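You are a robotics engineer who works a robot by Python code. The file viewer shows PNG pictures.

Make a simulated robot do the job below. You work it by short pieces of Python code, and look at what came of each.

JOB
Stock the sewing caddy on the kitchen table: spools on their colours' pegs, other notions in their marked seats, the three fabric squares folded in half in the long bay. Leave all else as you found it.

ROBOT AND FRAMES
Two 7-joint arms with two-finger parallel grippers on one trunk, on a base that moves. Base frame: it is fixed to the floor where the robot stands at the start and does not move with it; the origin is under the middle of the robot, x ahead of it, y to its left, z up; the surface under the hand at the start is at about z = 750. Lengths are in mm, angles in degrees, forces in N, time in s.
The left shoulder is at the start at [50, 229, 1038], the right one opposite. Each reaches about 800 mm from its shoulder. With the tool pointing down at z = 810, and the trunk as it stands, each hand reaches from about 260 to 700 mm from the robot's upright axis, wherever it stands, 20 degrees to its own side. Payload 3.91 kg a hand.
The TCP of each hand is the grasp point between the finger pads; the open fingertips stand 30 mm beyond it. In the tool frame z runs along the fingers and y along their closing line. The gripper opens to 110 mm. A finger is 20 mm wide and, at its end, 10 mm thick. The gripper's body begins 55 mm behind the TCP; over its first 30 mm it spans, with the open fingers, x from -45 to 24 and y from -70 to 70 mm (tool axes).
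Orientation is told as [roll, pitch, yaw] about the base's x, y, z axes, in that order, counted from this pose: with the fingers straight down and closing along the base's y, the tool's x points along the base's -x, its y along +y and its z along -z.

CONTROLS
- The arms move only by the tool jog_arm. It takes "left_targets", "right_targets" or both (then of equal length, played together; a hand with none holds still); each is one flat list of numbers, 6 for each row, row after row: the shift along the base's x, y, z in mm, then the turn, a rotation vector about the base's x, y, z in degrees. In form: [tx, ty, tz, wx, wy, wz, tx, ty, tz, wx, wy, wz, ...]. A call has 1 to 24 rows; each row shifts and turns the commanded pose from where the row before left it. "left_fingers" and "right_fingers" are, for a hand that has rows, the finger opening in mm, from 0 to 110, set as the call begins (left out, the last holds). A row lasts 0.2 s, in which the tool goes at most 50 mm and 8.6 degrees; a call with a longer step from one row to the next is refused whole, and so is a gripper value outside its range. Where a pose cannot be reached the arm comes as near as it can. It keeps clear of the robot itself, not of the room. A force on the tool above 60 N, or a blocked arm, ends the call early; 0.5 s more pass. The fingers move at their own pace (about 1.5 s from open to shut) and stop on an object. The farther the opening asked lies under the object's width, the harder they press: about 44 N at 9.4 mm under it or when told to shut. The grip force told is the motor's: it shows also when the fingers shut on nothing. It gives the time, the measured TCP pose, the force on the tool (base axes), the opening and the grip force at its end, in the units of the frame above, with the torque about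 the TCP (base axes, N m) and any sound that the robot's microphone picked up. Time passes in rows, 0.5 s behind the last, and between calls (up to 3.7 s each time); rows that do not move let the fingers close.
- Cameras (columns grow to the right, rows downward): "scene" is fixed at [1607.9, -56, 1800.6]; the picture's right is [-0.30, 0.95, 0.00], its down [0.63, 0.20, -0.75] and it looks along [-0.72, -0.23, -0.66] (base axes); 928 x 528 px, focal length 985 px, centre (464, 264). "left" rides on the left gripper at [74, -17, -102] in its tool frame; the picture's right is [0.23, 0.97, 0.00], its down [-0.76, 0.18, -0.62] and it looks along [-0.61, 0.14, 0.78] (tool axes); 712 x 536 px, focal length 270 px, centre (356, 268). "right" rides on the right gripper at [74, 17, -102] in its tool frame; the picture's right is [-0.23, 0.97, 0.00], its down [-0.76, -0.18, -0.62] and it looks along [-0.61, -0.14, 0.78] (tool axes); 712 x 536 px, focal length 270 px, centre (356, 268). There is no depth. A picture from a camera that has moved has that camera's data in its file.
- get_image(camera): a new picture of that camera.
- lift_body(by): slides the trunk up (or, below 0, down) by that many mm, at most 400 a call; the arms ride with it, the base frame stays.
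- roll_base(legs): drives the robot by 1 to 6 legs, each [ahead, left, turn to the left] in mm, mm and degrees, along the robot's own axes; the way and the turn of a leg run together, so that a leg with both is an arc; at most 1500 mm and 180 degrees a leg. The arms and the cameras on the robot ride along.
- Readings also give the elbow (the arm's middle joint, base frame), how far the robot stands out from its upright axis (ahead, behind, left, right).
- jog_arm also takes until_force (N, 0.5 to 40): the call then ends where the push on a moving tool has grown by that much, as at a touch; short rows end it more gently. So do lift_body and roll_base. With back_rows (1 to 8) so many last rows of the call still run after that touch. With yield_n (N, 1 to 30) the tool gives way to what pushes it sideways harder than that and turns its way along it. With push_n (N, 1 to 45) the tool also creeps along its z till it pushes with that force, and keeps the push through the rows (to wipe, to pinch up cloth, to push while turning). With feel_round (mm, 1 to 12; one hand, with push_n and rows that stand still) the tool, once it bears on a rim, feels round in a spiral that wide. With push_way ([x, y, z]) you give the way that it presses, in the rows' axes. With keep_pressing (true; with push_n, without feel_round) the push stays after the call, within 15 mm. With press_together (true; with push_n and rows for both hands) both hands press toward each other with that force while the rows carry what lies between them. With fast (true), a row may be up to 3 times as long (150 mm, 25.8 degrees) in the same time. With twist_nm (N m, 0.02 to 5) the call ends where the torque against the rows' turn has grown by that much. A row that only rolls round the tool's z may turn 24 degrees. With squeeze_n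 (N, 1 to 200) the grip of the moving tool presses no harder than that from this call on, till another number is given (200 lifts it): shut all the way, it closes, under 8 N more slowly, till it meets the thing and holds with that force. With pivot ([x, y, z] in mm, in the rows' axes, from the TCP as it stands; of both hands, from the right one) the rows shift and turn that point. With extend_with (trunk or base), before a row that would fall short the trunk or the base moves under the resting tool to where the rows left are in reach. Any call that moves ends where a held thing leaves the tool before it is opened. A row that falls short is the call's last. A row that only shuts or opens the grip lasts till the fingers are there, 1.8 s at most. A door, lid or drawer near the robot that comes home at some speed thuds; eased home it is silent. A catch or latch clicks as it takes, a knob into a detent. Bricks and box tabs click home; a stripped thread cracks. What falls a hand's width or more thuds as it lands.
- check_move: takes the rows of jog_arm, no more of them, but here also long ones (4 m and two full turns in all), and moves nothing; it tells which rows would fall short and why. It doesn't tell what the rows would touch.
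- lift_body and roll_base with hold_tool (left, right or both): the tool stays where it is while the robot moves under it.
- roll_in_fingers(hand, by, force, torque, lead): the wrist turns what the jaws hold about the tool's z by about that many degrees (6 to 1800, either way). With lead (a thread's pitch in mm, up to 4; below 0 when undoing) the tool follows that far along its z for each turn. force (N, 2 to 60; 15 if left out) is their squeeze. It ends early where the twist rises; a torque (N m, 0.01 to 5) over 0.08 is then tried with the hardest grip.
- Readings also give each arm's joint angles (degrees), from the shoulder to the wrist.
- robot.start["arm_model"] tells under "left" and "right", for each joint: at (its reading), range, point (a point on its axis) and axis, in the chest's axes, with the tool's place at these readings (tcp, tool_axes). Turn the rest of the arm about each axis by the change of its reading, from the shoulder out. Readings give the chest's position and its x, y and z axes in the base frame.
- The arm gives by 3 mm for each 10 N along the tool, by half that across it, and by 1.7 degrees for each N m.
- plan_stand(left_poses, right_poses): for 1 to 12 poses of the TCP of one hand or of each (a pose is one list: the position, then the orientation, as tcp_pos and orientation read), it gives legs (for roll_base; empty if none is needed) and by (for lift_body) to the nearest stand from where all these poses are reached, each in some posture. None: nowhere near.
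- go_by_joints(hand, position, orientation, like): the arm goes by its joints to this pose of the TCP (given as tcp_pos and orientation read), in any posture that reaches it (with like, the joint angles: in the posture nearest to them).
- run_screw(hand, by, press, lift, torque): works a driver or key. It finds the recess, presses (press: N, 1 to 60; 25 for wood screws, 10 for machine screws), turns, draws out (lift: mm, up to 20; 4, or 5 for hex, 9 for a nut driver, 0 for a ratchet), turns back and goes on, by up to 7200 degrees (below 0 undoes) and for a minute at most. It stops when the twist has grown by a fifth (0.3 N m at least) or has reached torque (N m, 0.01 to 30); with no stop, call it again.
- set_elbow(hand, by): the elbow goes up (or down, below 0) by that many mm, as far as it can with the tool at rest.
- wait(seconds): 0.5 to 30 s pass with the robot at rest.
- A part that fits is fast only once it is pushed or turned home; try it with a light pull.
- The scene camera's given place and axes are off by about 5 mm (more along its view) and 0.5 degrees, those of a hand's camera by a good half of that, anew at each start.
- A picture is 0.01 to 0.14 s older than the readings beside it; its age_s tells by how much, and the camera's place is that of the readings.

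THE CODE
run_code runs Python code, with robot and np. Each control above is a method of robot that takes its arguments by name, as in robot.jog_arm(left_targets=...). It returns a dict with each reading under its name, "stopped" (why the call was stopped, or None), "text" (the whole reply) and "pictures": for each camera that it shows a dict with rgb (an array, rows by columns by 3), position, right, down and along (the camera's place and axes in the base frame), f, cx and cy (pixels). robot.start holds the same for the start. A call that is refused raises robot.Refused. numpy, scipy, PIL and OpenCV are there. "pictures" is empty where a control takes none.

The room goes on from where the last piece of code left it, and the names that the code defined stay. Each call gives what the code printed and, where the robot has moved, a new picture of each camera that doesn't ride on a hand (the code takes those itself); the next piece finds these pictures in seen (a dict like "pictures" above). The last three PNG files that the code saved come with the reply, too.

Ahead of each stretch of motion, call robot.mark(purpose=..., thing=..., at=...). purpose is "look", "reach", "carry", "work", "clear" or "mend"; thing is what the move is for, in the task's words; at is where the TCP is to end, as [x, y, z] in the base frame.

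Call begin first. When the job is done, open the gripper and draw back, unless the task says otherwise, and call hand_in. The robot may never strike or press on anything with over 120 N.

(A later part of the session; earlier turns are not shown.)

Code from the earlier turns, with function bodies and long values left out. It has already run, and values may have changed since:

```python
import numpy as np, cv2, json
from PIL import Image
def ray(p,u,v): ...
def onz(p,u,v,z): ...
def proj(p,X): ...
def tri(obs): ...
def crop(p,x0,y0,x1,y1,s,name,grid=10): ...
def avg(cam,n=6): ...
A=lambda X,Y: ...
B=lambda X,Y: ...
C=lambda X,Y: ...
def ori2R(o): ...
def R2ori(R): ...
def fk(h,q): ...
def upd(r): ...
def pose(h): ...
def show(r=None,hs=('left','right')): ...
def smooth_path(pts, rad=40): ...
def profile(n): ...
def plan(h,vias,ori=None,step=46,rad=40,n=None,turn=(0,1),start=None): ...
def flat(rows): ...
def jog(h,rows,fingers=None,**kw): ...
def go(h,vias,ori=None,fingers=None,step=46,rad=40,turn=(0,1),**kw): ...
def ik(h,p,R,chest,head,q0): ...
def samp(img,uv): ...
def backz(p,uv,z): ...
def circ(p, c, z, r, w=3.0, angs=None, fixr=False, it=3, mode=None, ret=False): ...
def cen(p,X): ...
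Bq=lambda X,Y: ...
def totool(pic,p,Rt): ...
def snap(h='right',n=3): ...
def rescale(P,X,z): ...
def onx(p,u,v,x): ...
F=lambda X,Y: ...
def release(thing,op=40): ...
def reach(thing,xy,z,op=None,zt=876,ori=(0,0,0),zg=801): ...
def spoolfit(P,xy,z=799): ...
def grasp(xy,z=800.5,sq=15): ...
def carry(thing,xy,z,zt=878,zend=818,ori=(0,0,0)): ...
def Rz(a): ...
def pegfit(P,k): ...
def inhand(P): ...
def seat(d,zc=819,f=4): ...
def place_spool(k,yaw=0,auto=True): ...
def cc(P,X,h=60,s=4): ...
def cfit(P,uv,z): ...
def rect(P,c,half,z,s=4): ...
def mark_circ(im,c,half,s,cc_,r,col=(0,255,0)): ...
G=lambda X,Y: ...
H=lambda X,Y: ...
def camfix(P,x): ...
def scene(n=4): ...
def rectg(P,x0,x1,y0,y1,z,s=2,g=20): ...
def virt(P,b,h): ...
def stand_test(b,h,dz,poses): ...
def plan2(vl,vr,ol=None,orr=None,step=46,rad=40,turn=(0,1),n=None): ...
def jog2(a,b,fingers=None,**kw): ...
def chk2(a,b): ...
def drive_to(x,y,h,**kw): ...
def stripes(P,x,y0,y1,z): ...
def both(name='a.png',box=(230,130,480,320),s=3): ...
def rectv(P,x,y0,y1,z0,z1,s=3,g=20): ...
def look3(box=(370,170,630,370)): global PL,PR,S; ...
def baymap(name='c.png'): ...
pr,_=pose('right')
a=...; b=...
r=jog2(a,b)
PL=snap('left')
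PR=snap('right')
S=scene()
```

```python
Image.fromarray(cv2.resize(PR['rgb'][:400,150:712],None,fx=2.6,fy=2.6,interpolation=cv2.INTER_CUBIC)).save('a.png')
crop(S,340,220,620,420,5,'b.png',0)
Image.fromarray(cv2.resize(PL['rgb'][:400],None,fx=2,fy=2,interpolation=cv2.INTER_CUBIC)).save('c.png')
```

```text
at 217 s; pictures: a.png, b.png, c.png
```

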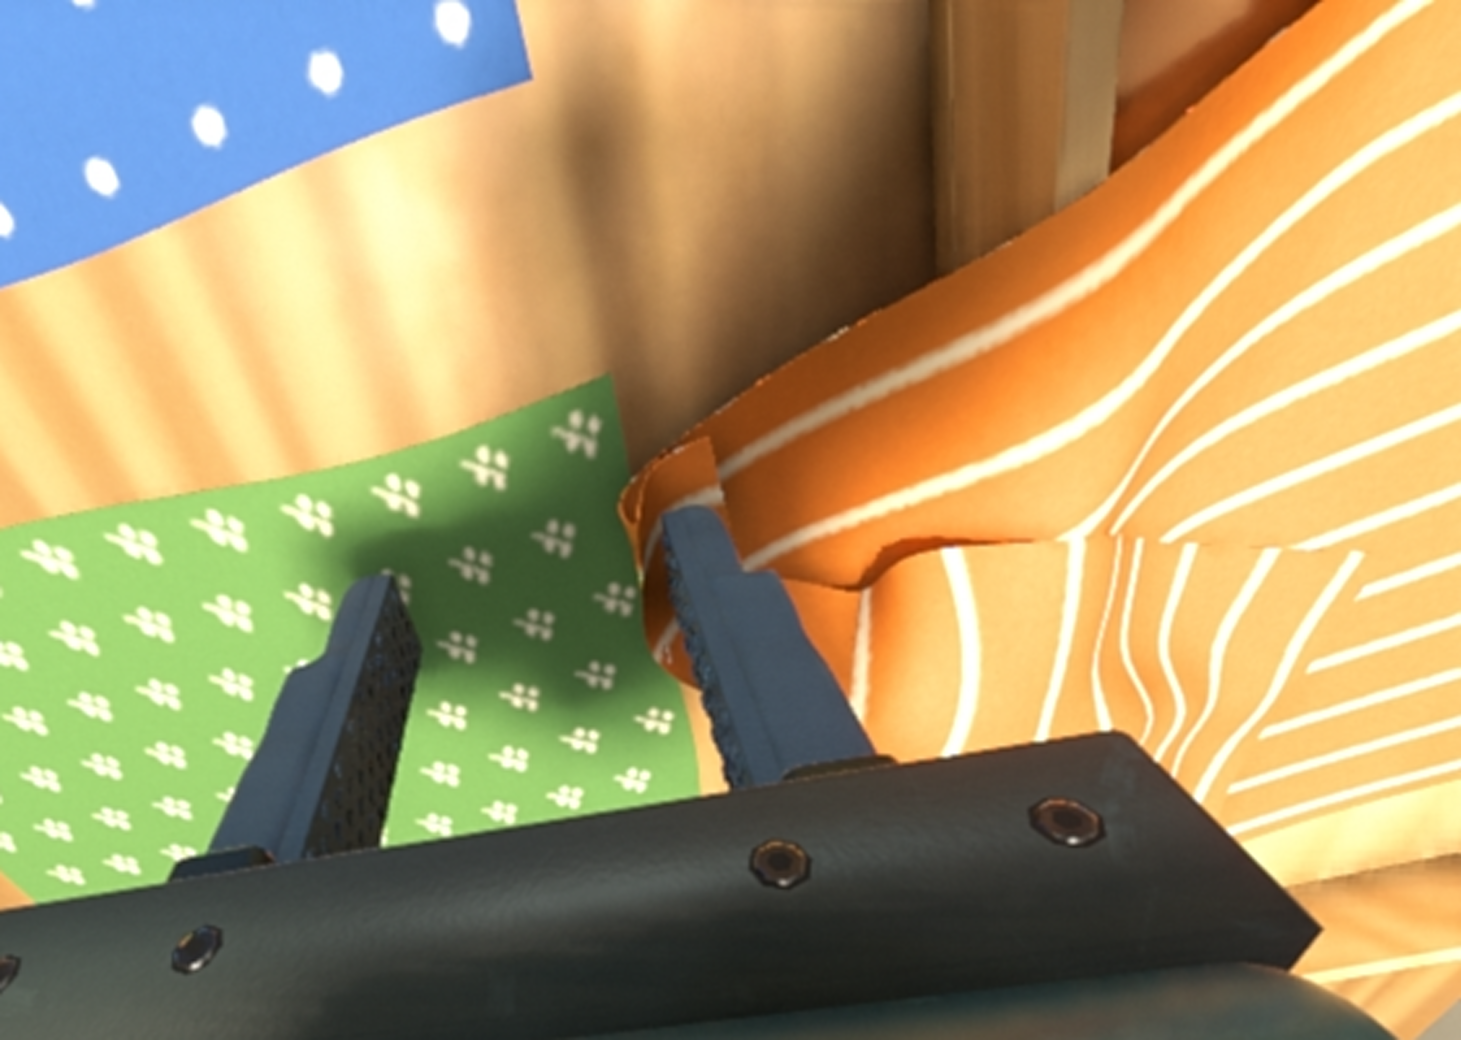

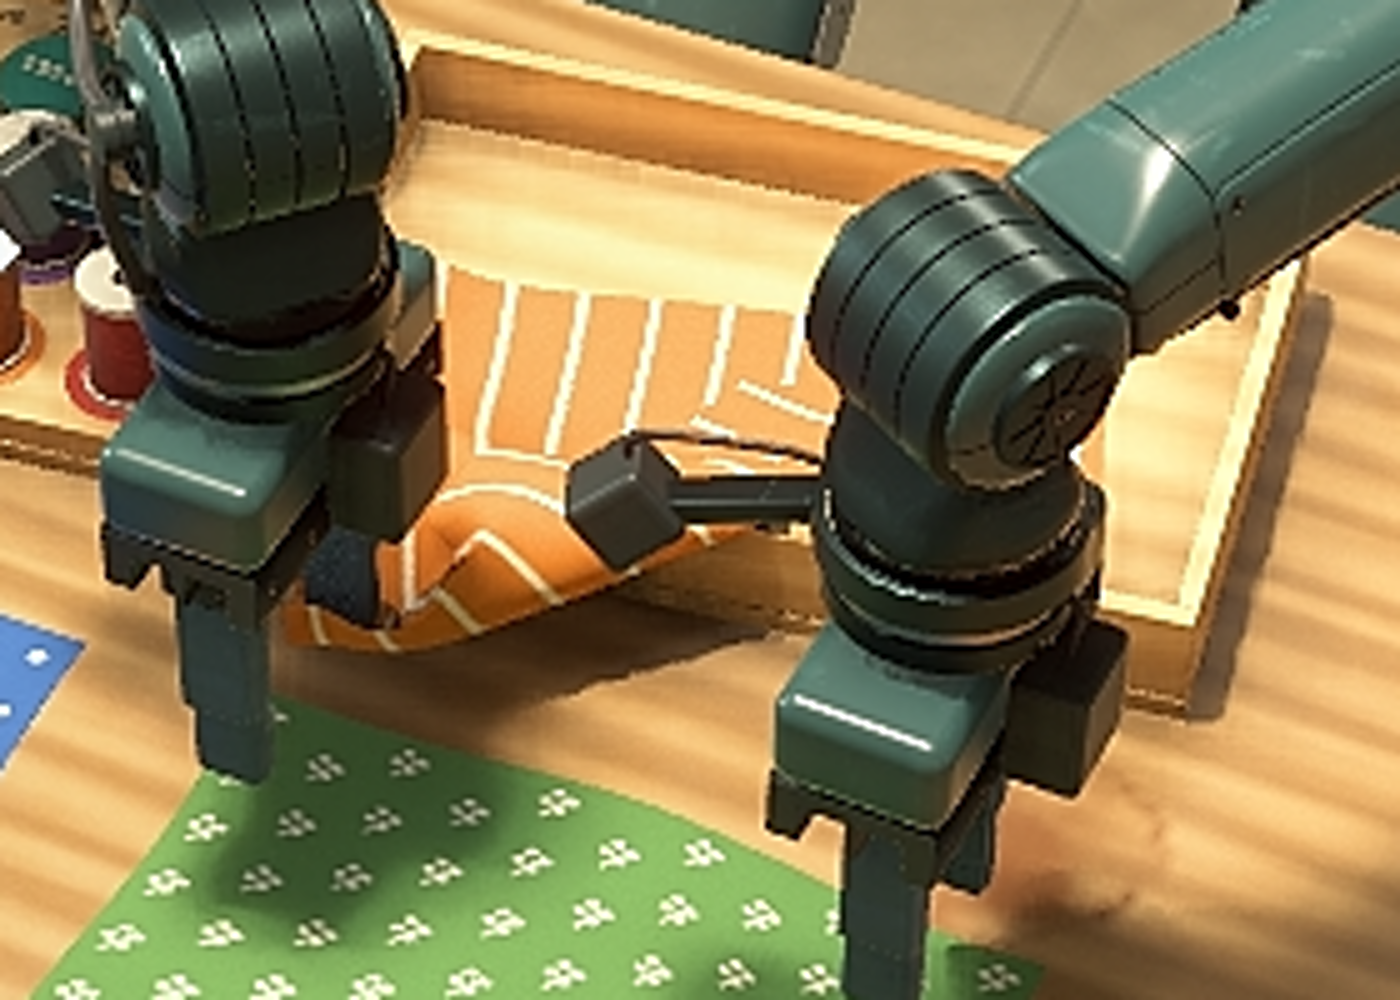

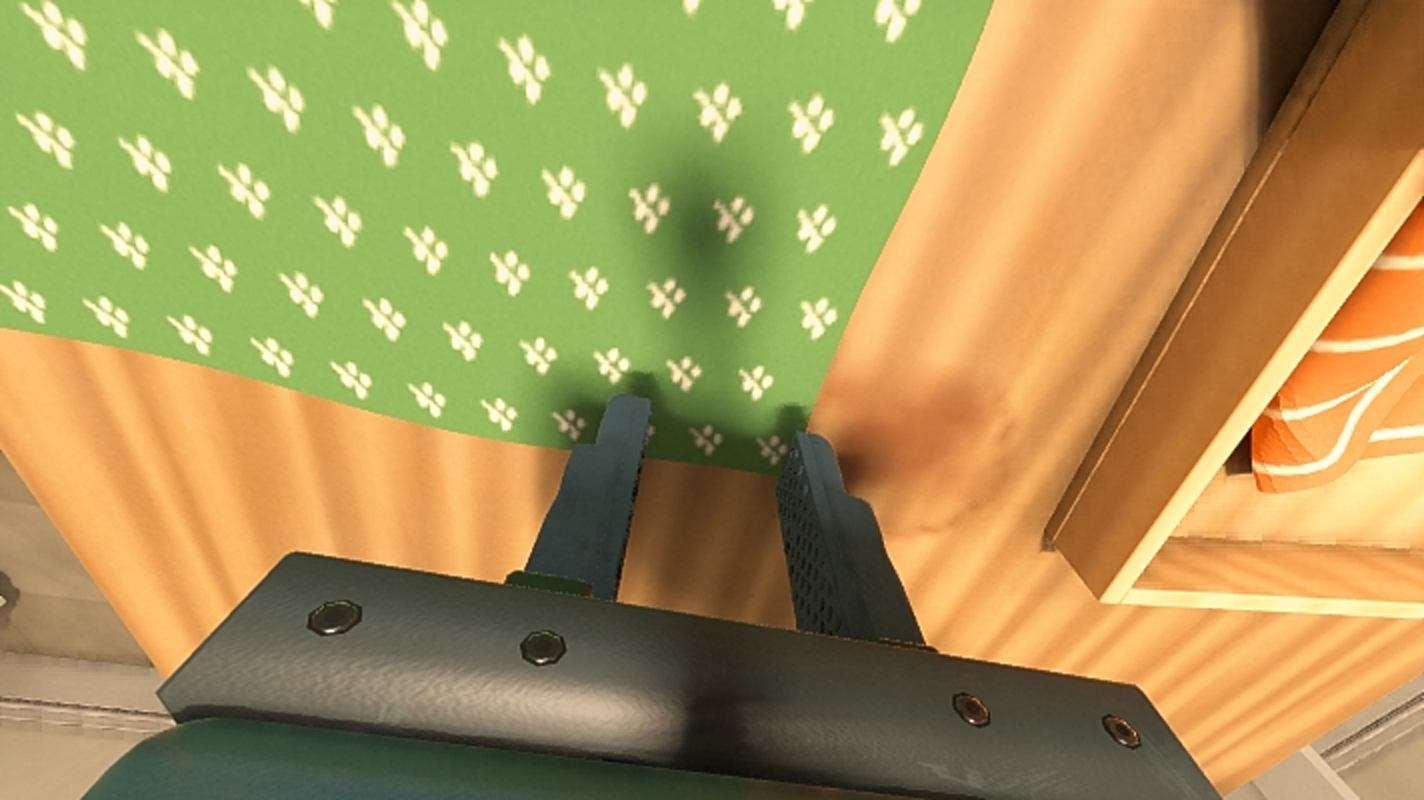

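```python
robot.mark(purpose='mend',thing='orange fabric square: hold it down to free it from the right finger',at=[548,-355,786])
rows=plan('left',[(735,-232,862),(548,-345,862),(548,-345,845)],[0,0,90],step=40,rad=30); print(robot.check_move(left_targets=flat(rows))['text'])
r=jog('left',rows,fingers=14); show()
PL=snap('left'); PR=snap('right'); S=scene()
Image.fromarray(cv2.resize(PL['rgb'][:400],None,fx=2,fy=2,interpolation=cv2.INTER_CUBIC)).save('a.png')
Image.fromarray(rectg(PL,420,720,-510,-180,758,3)).save('b.png')
Image.fromarray(rectg(PR,420,720,-510,-180,766,3)).save('c.png')
```

```text
every row is in reach
t 219.5 stopped None base [141.3, -337.6, -2.3] chest [141.5, -338.5, 1120.5]
  left [548.0, -345.0, 845.5] [0.0, 0.1, 90.1] F [0.1, 0.5, 0.2] open 13.7 grip 0.0 q [81.4, 17.3, -95.6, 98.9, -99.4, 83.2, -5.1] elb [501.0, -49.8, 1073.9]
  right [722.9, -438.4, 816.9] [0.1, 0.2, 82.1] F [-0.4, -0.6, -0.2] open 53.8 grip 0.1 q [79.6, 9.5, -93.6, 51.1, 85.2, -79.6, -42.0] elb [485.0, -611.9, 1063.8]
  > left joints allow a turn about the tool's z of: [160.0, -180.0]
at 220 s; pictures: scene, a.png, b.png, c.png
```

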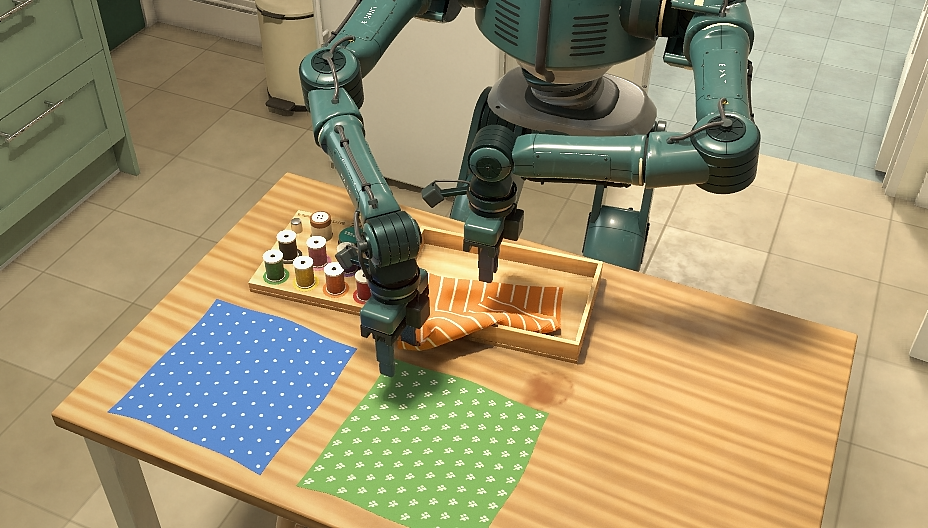

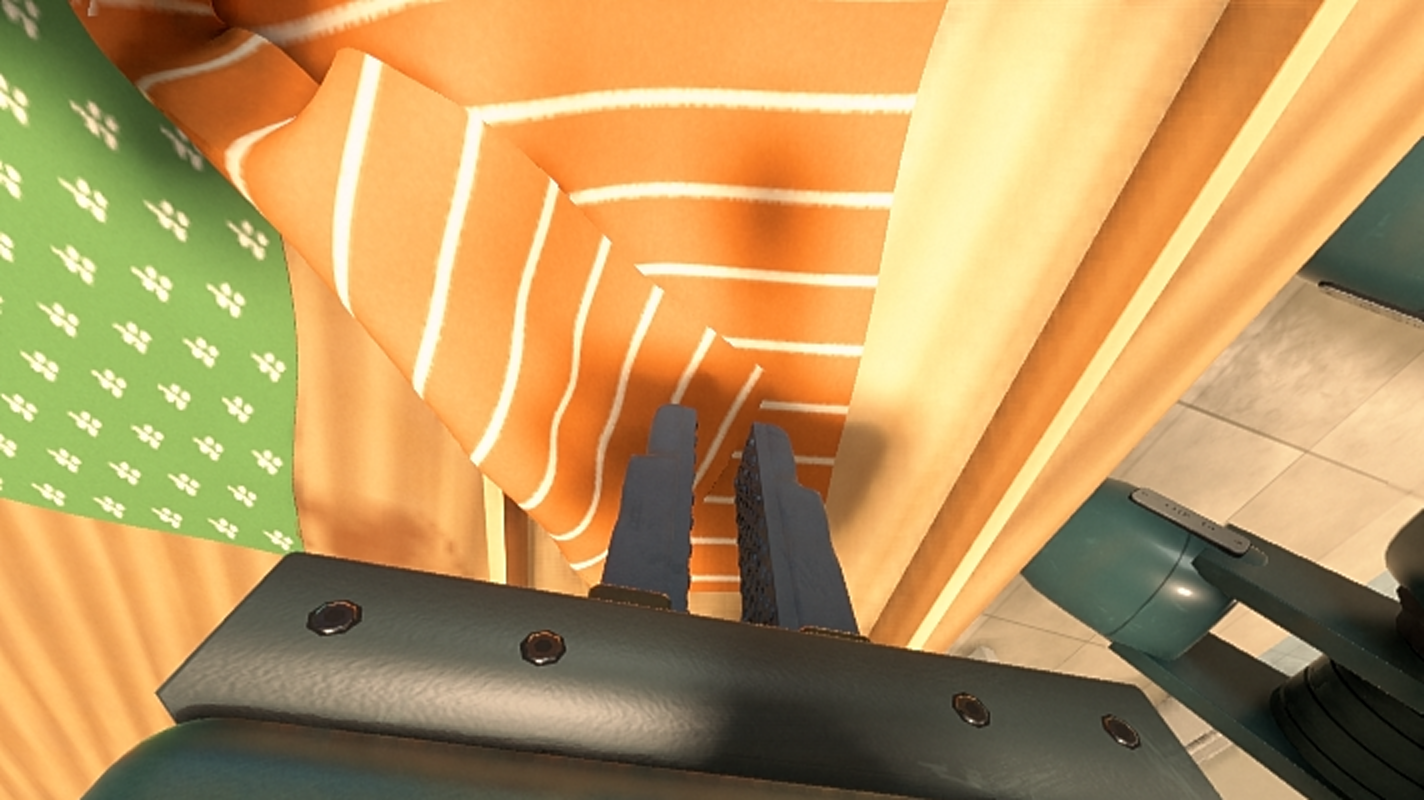

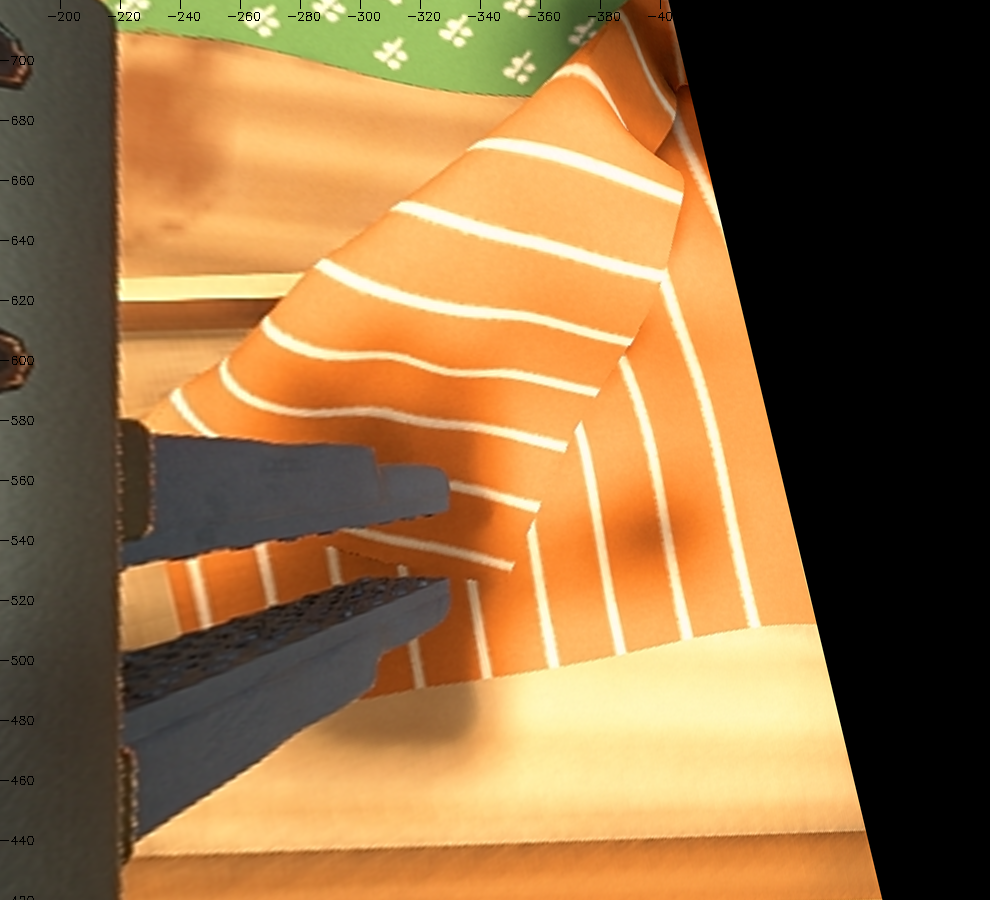

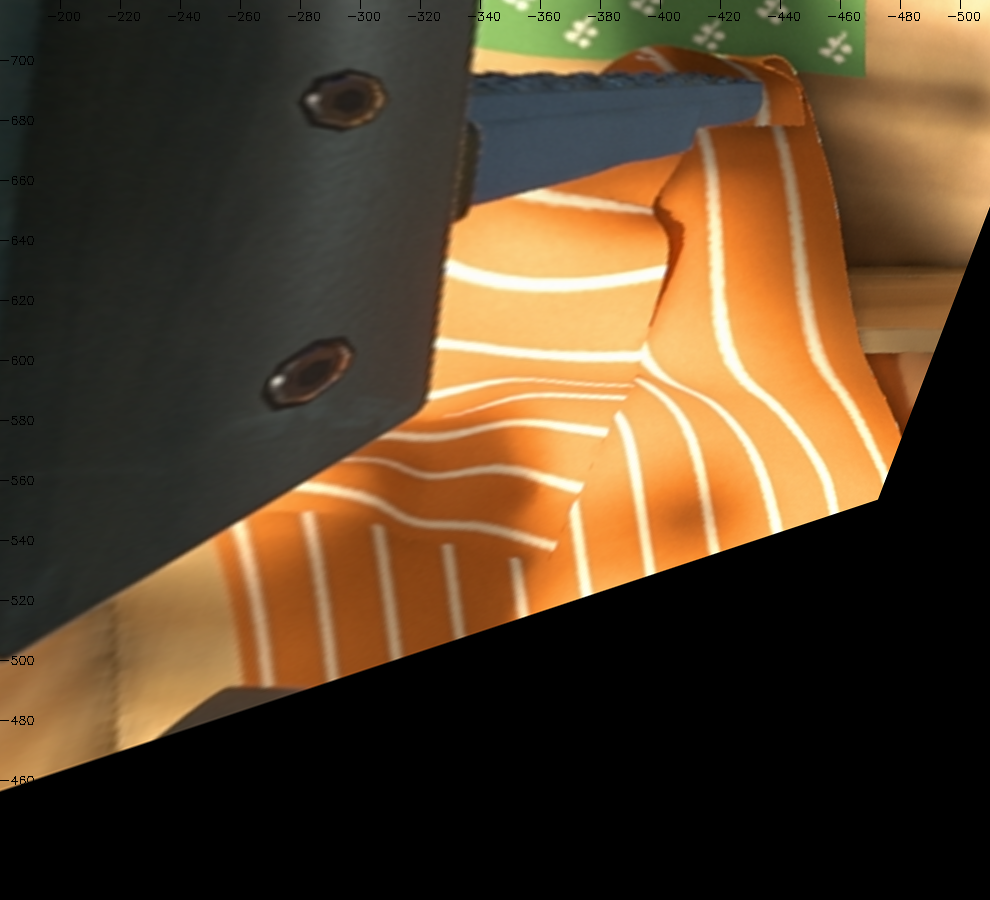

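```python
a,b=plan2([(560,-408,835),(560,-408,790)],[(740,-441,835)],[0,0,90],[0,0,82],step=24,rad=20); print(len(a),chk2(a,b))
r=upd(robot.jog_arm(left_targets=flat(a),right_targets=flat(b),left_fingers=0)); show()
r=jog('left',np.zeros((6,6)),push_n=10); show(hs=['left'])
rows=plan('right',[(752,-441,930)],step=8); print(len(rows),robot.check_move(right_targets=flat(rows))['text'])
look3((340,200,620,400))
```

```text
7 every row is in reach
t 221.3 stopped None base [141.3, -337.6, -2.3] chest [141.5, -338.5, 1120.5]
  left [559.9, -408.2, 789.5] [0.0, 0.0, 90.1] F [0.3, 1.0, 0.0] open 0.0 grip 34.1 q [75.9, 4.3, -98.5, 81.9, -102.9, 78.8, -7.7] elb [500.9, -120.0, 1042.1]
  right [740.0, -440.6, 834.4] [0.1, 0.1, 82.1] F [-0.8, -0.5, -0.4] open 53.8 grip 0.1 q [81.0, 6.7, -92.3, 44.2, 86.0, -81.4, -46.3] elb [488.0, -597.0, 1070.9]
  > left joints allow a turn about the tool's z of: [160.0, -210.0]
  > right joints allow a turn about the tool's z of: [220.0, -120.0]
t 222.6 stopped None base [141.3, -337.6, -2.3] chest [140.9, -338.1, 1120.7]
  left [559.9, -408.0, 785.8] [0.0, 0.0, 90.1] F [-1.2, 2.0, 8.9] open 0.0 grip 33.7 q [75.5, 4.0, -98.8, 81.4, -103.1, 78.5, -7.9] elb [500.1, -120.9, 1040.1]
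  > left joints allow a turn about the tool's z of: [160.0, -210.0]
15 every row is in reach
at 223 s; pictures: scene, a.png, b.png
```

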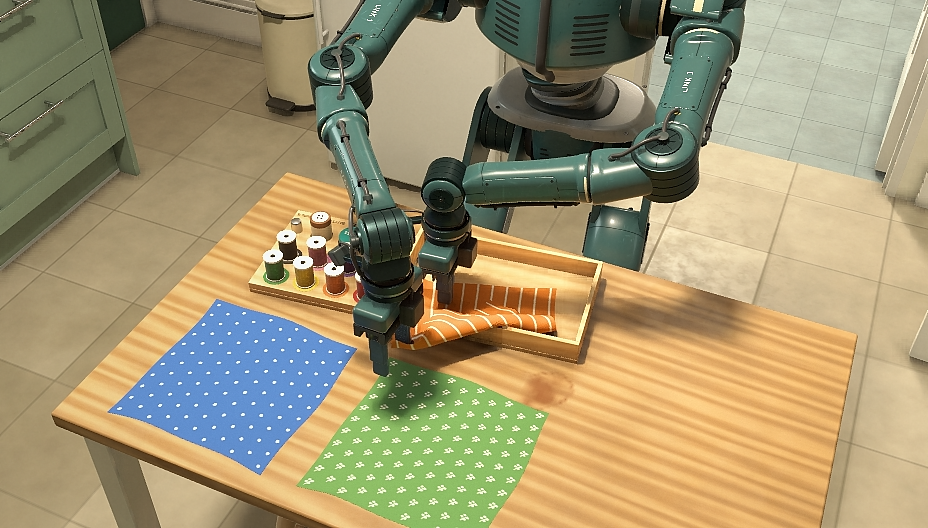

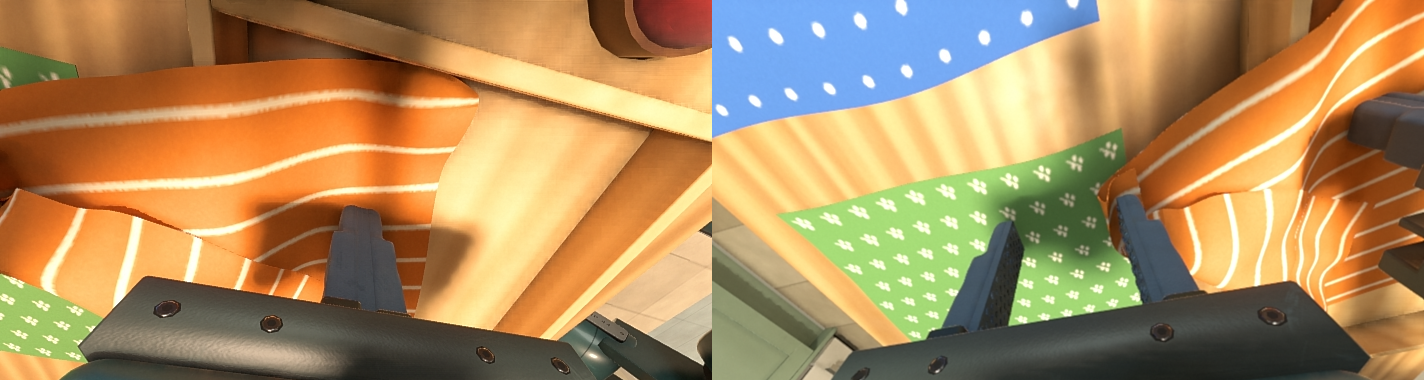

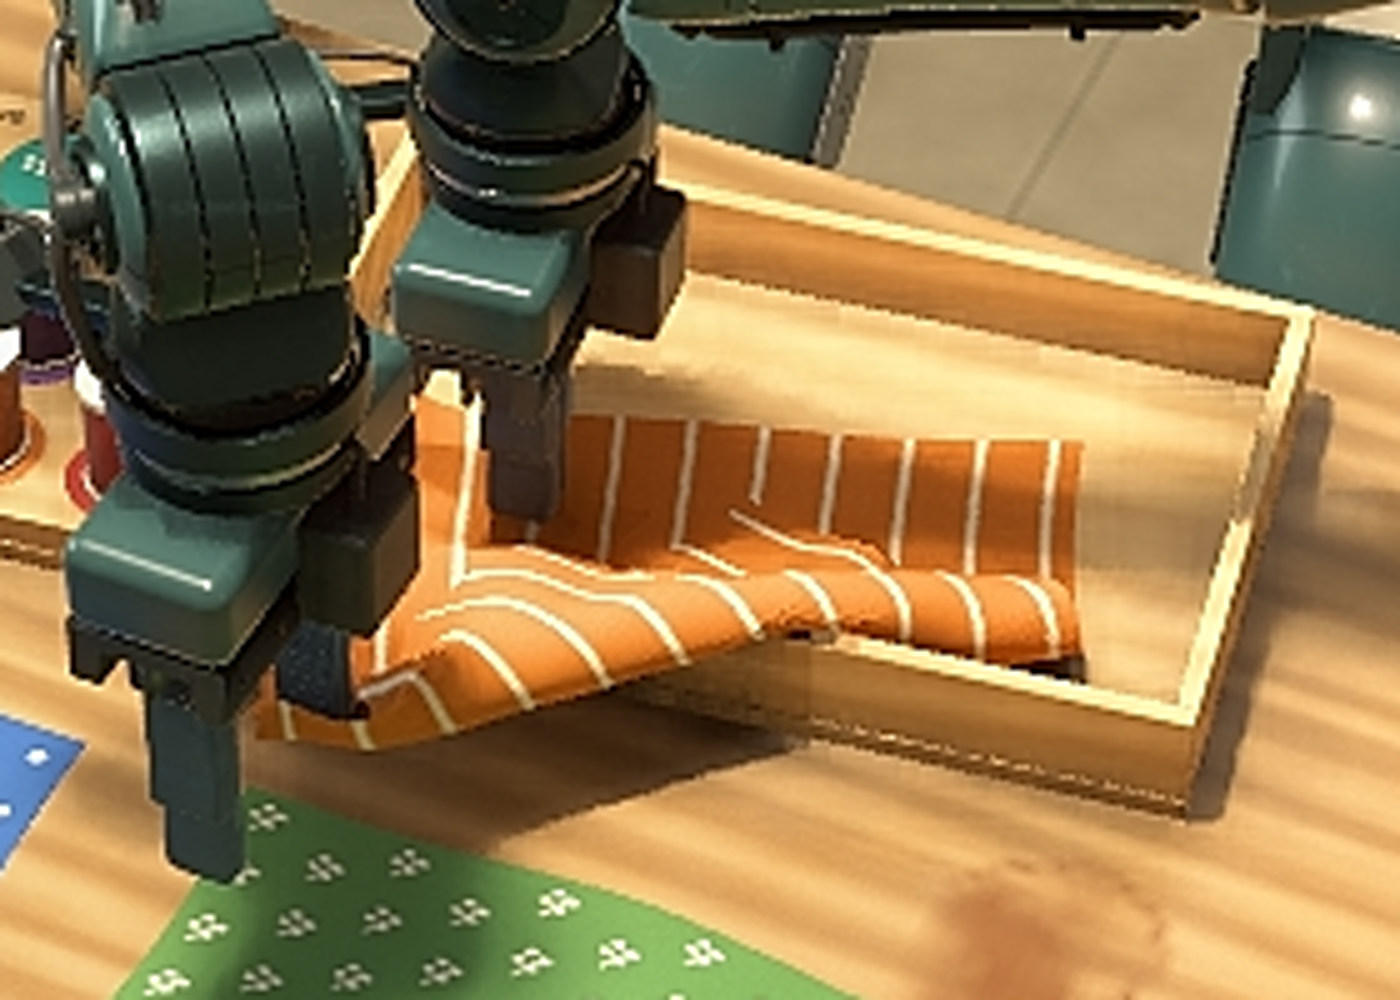

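```python
robot.mark(purpose='mend',thing='orange fabric square: pull the right finger free of it',at=[752,-441,930])
r=jog('right',rows,until_force=6); show()
look3((340,160,620,400))
```

```text
t 226.0 stopped stopped in row 11 (right hand): the force on the tool changed by as much as was asked; the commanded pose now lies on the row's line, as far along as the tool got base [141.3, -337.6, -2.3] chest [141.6, -338.6, 1119.7]
  left [560.8, -408.8, 786.1] [-0.3, 0.1, 90.1] F [-0.1, 0.4, 0.5] open 0.0 grip 34.4 q [75.7, 4.1, -98.7, 81.7, -103.3, 78.4, -7.6] elb [501.0, -120.9, 1040.0]
  right [747.4, -441.0, 893.2] [0.2, 0.1, 82.2] F [-0.3, -0.5, -0.1] open 53.8 grip 0.1 q [87.0, 6.6, -92.0, 43.9, 89.6, -86.5, -47.0] elb [492.0, -597.0, 1102.9]
  > right joints allow a turn about the tool's z of: [220.0, -120.0]
  > stopped in row 11 (right hand): the force on the tool changed by as much as was asked; the commanded pose now lies on the row's line, as far along as the tool got
at 226 s; pictures: scene, a.png, b.png
```

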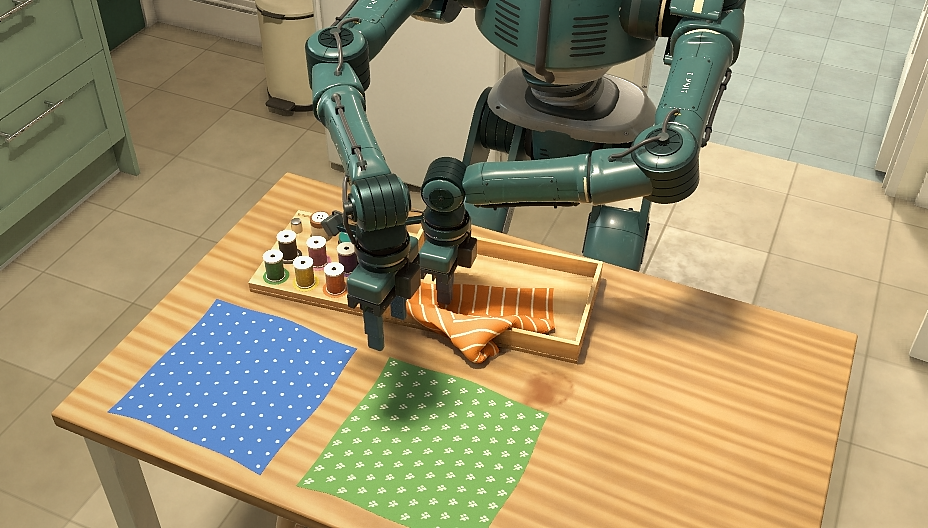

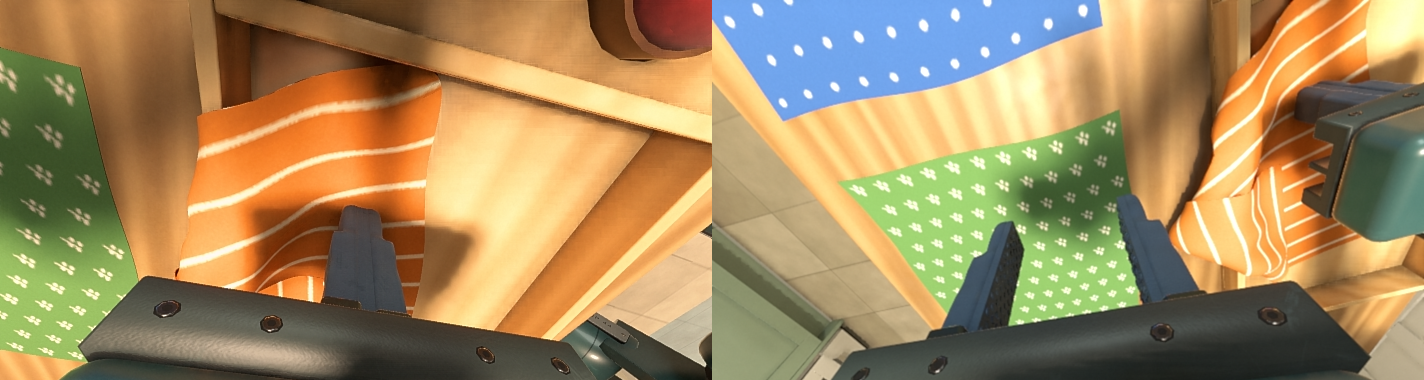

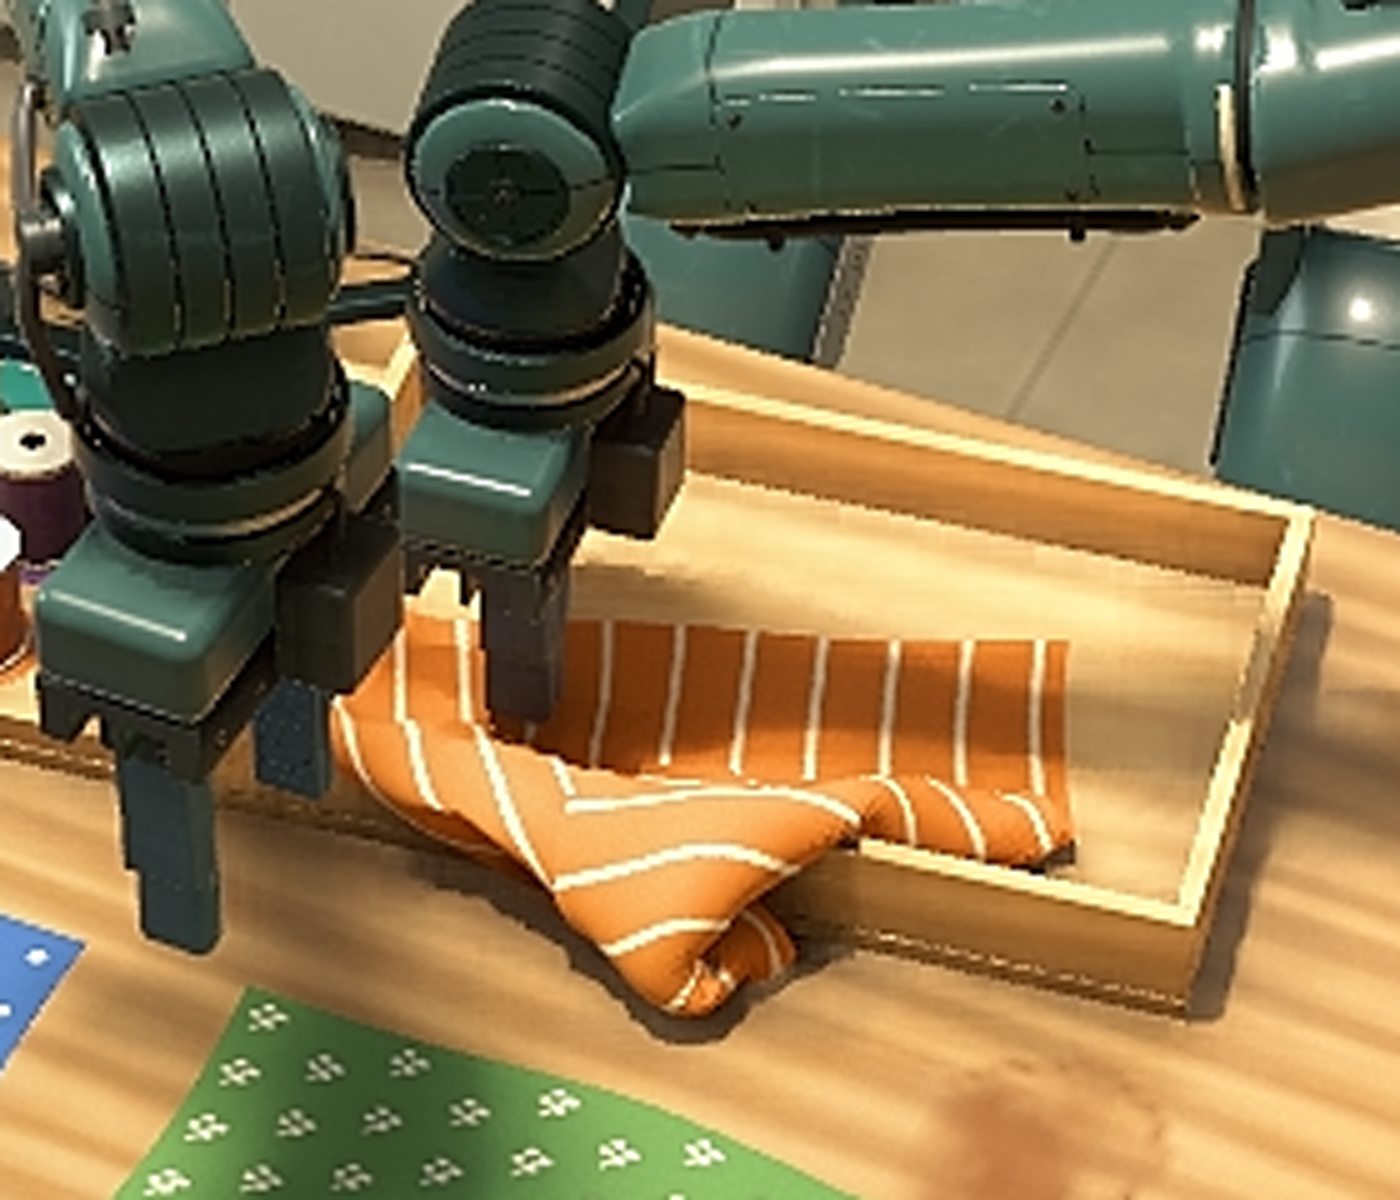

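```python
robot.mark(purpose='mend',thing='orange fabric square: take it anew by its exposed edge',at=[525,-262,786])
r=go('left',[(560.5,-408.5,830)],[0,0,90],step=20); show(hs=['left'])
look3((340,160,620,400))
Image.fromarray(rectg(S,420,700,-510,-180,766,3.5)).save('c.png')
```

```text
t 227.1 stopped None base [141.3, -337.6, -2.3] chest [141.6, -338.6, 1119.7]
  left [560.5, -408.3, 829.9] [-0.3, 0.2, 90.1] F [0.4, 0.4, -0.2] open 0.0 grip 34.2 q [79.7, 5.2, -95.8, 85.2, -100.1, 82.4, -6.4] elb [506.2, -115.0, 1062.0]
  > left joints allow a turn about the tool's z of: [160.0, -180.0]
at 227 s; pictures: scene, a.png, b.png, c.png
```

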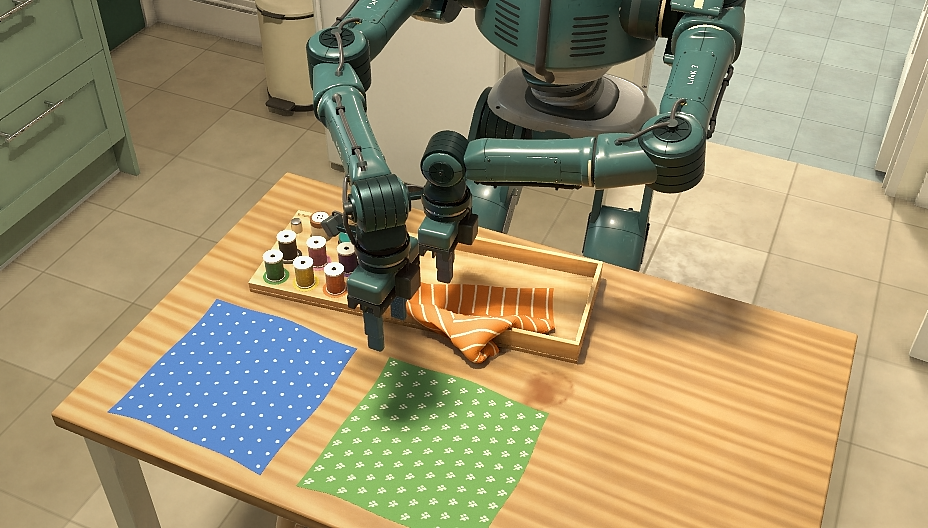

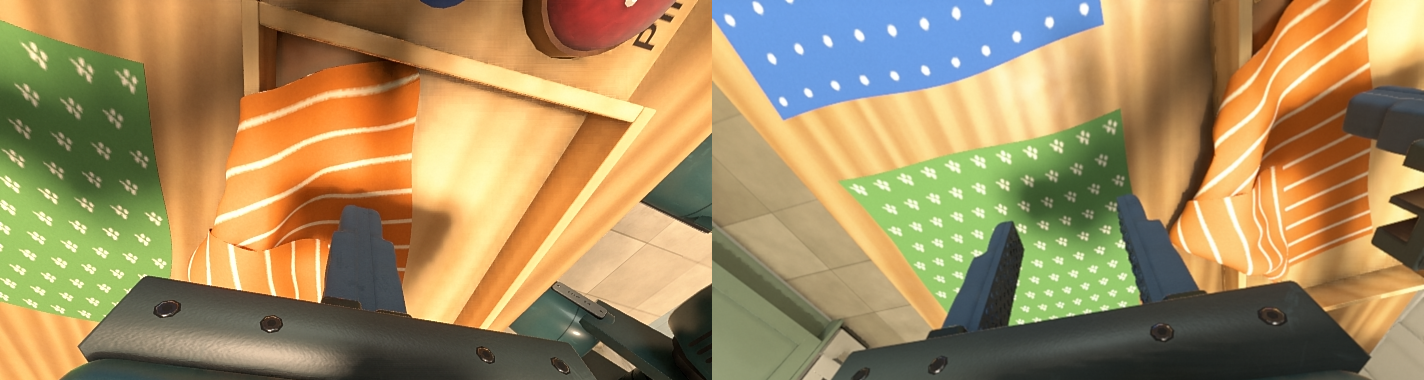

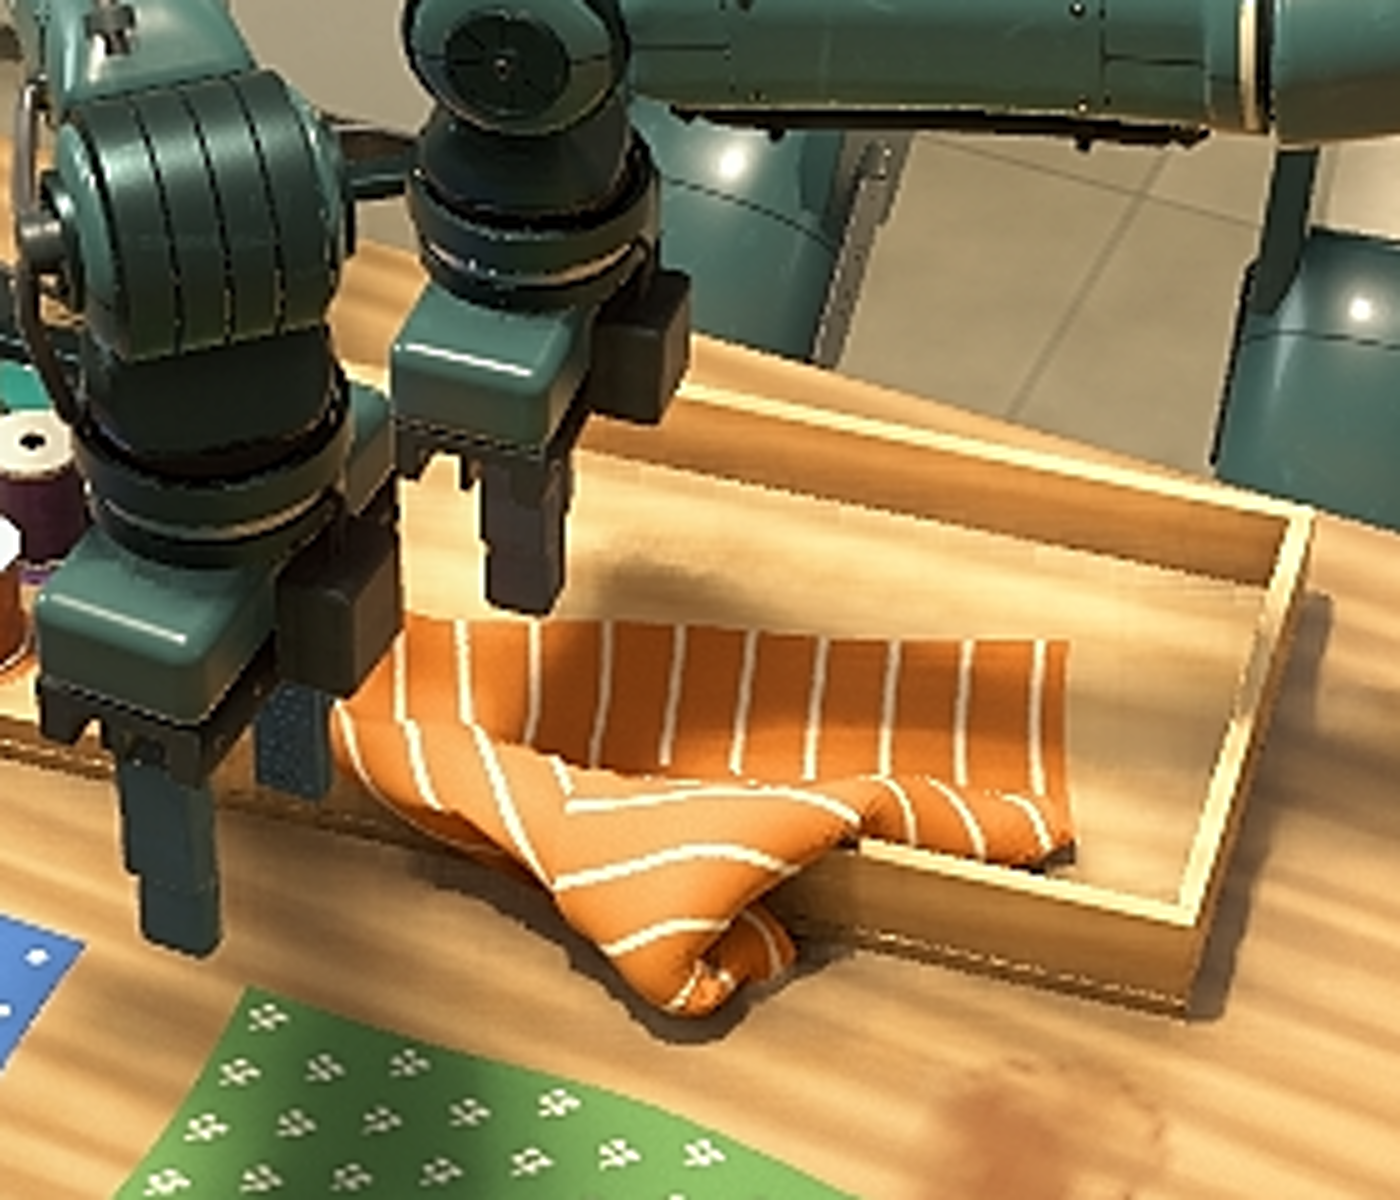

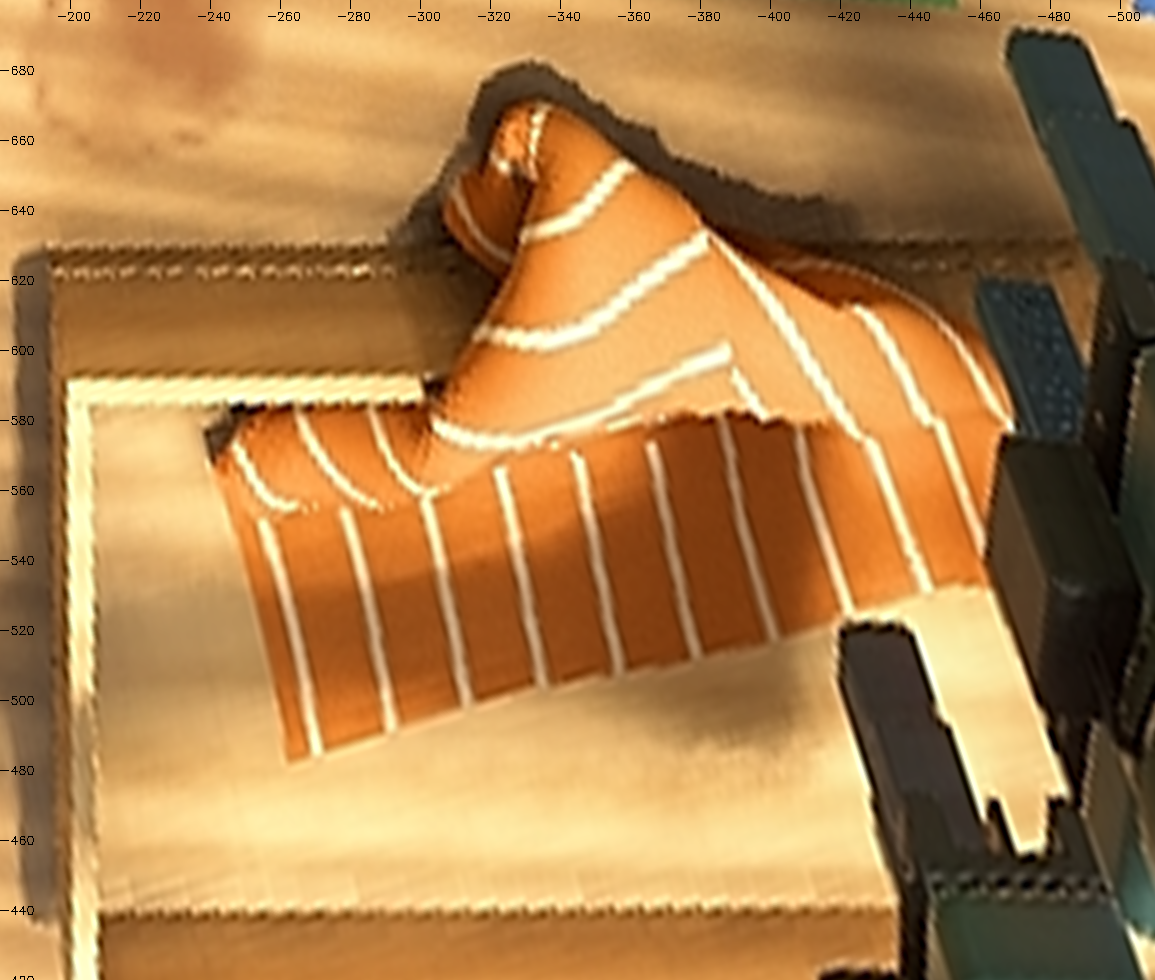

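```python
r=go('left',[(530,-300,838),(515,-270,812)],[0,0,104],fingers=46,step=30,rad=30); show(hs=['left'])
PL=snap('left')
Image.fromarray(rectg(PL,440,620,-360,-200,757,5)).save('a.png')
```

```text
t 229.2 stopped None base [141.3, -337.6, -2.3] chest [141.6, -338.6, 1119.8]
  left [514.7, -269.7, 812.0] [0.2, -0.3, 103.9] F [-0.2, 0.4, 0.1] open 46.1 grip 0.1 q [77.5, 31.3, -98.5, 112.6, -105.6, 80.8, 9.5] elb [474.1, 22.0, 1057.1]
  > left joints allow a turn about the tool's z of: [180.0, -180.0]
at 229 s; pictures: scene, a.png
```

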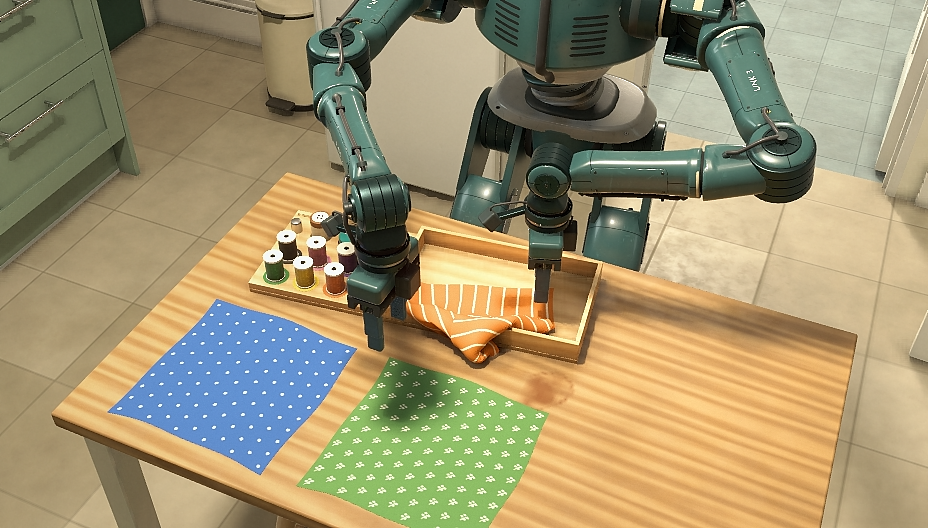

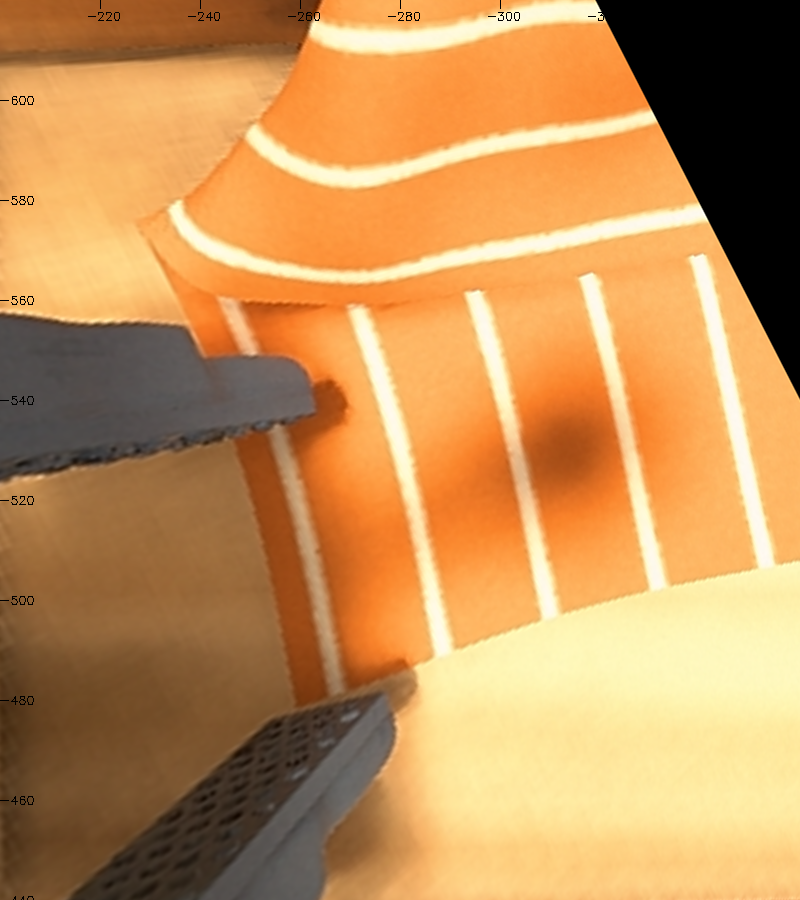

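```python
r=go('left',[(517.5,-268,787.5)],[0,0,104],step=14)
r=jog('left',np.zeros((5,6)),push_n=7); show(hs=['left'])
if r['left_ft_force'][2]>4:
    r=jog('left',np.zeros((4,6)),fingers=0,push_n=7); show(hs=['left'])
look3((340,160,620,400))
```

```text
t 231.2 stopped None base [141.3, -337.6, -2.3] chest [141.2, -338.6, 1119.8]
  left [517.9, -268.2, 786.0] [0.1, 0.0, 103.8] F [-0.6, 1.6, 7.4] open 46.1 grip 0.0 q [74.8, 31.0, -100.0, 110.0, -108.6, 78.1, 8.1] elb [470.9, 21.0, 1044.0]
  > left joints allow a turn about the tool's z of: [180.0, -170.0]
t 233.4 stopped None base [141.3, -337.6, -2.3] chest [141.1, -338.6, 1119.8]
  left [517.2, -269.1, 786.1] [0.2, 0.0, 104.0] F [-2.8, 1.2, 7.3] open 1.9 grip 44.0 q [74.7, 30.9, -100.0, 110.0, -108.5, 78.1, 8.4] elb [471.1, 19.8, 1043.8]
  > left joints allow a turn about the tool's z of: [180.0, -170.0]
at 233 s; pictures: scene, a.png, b.png
```

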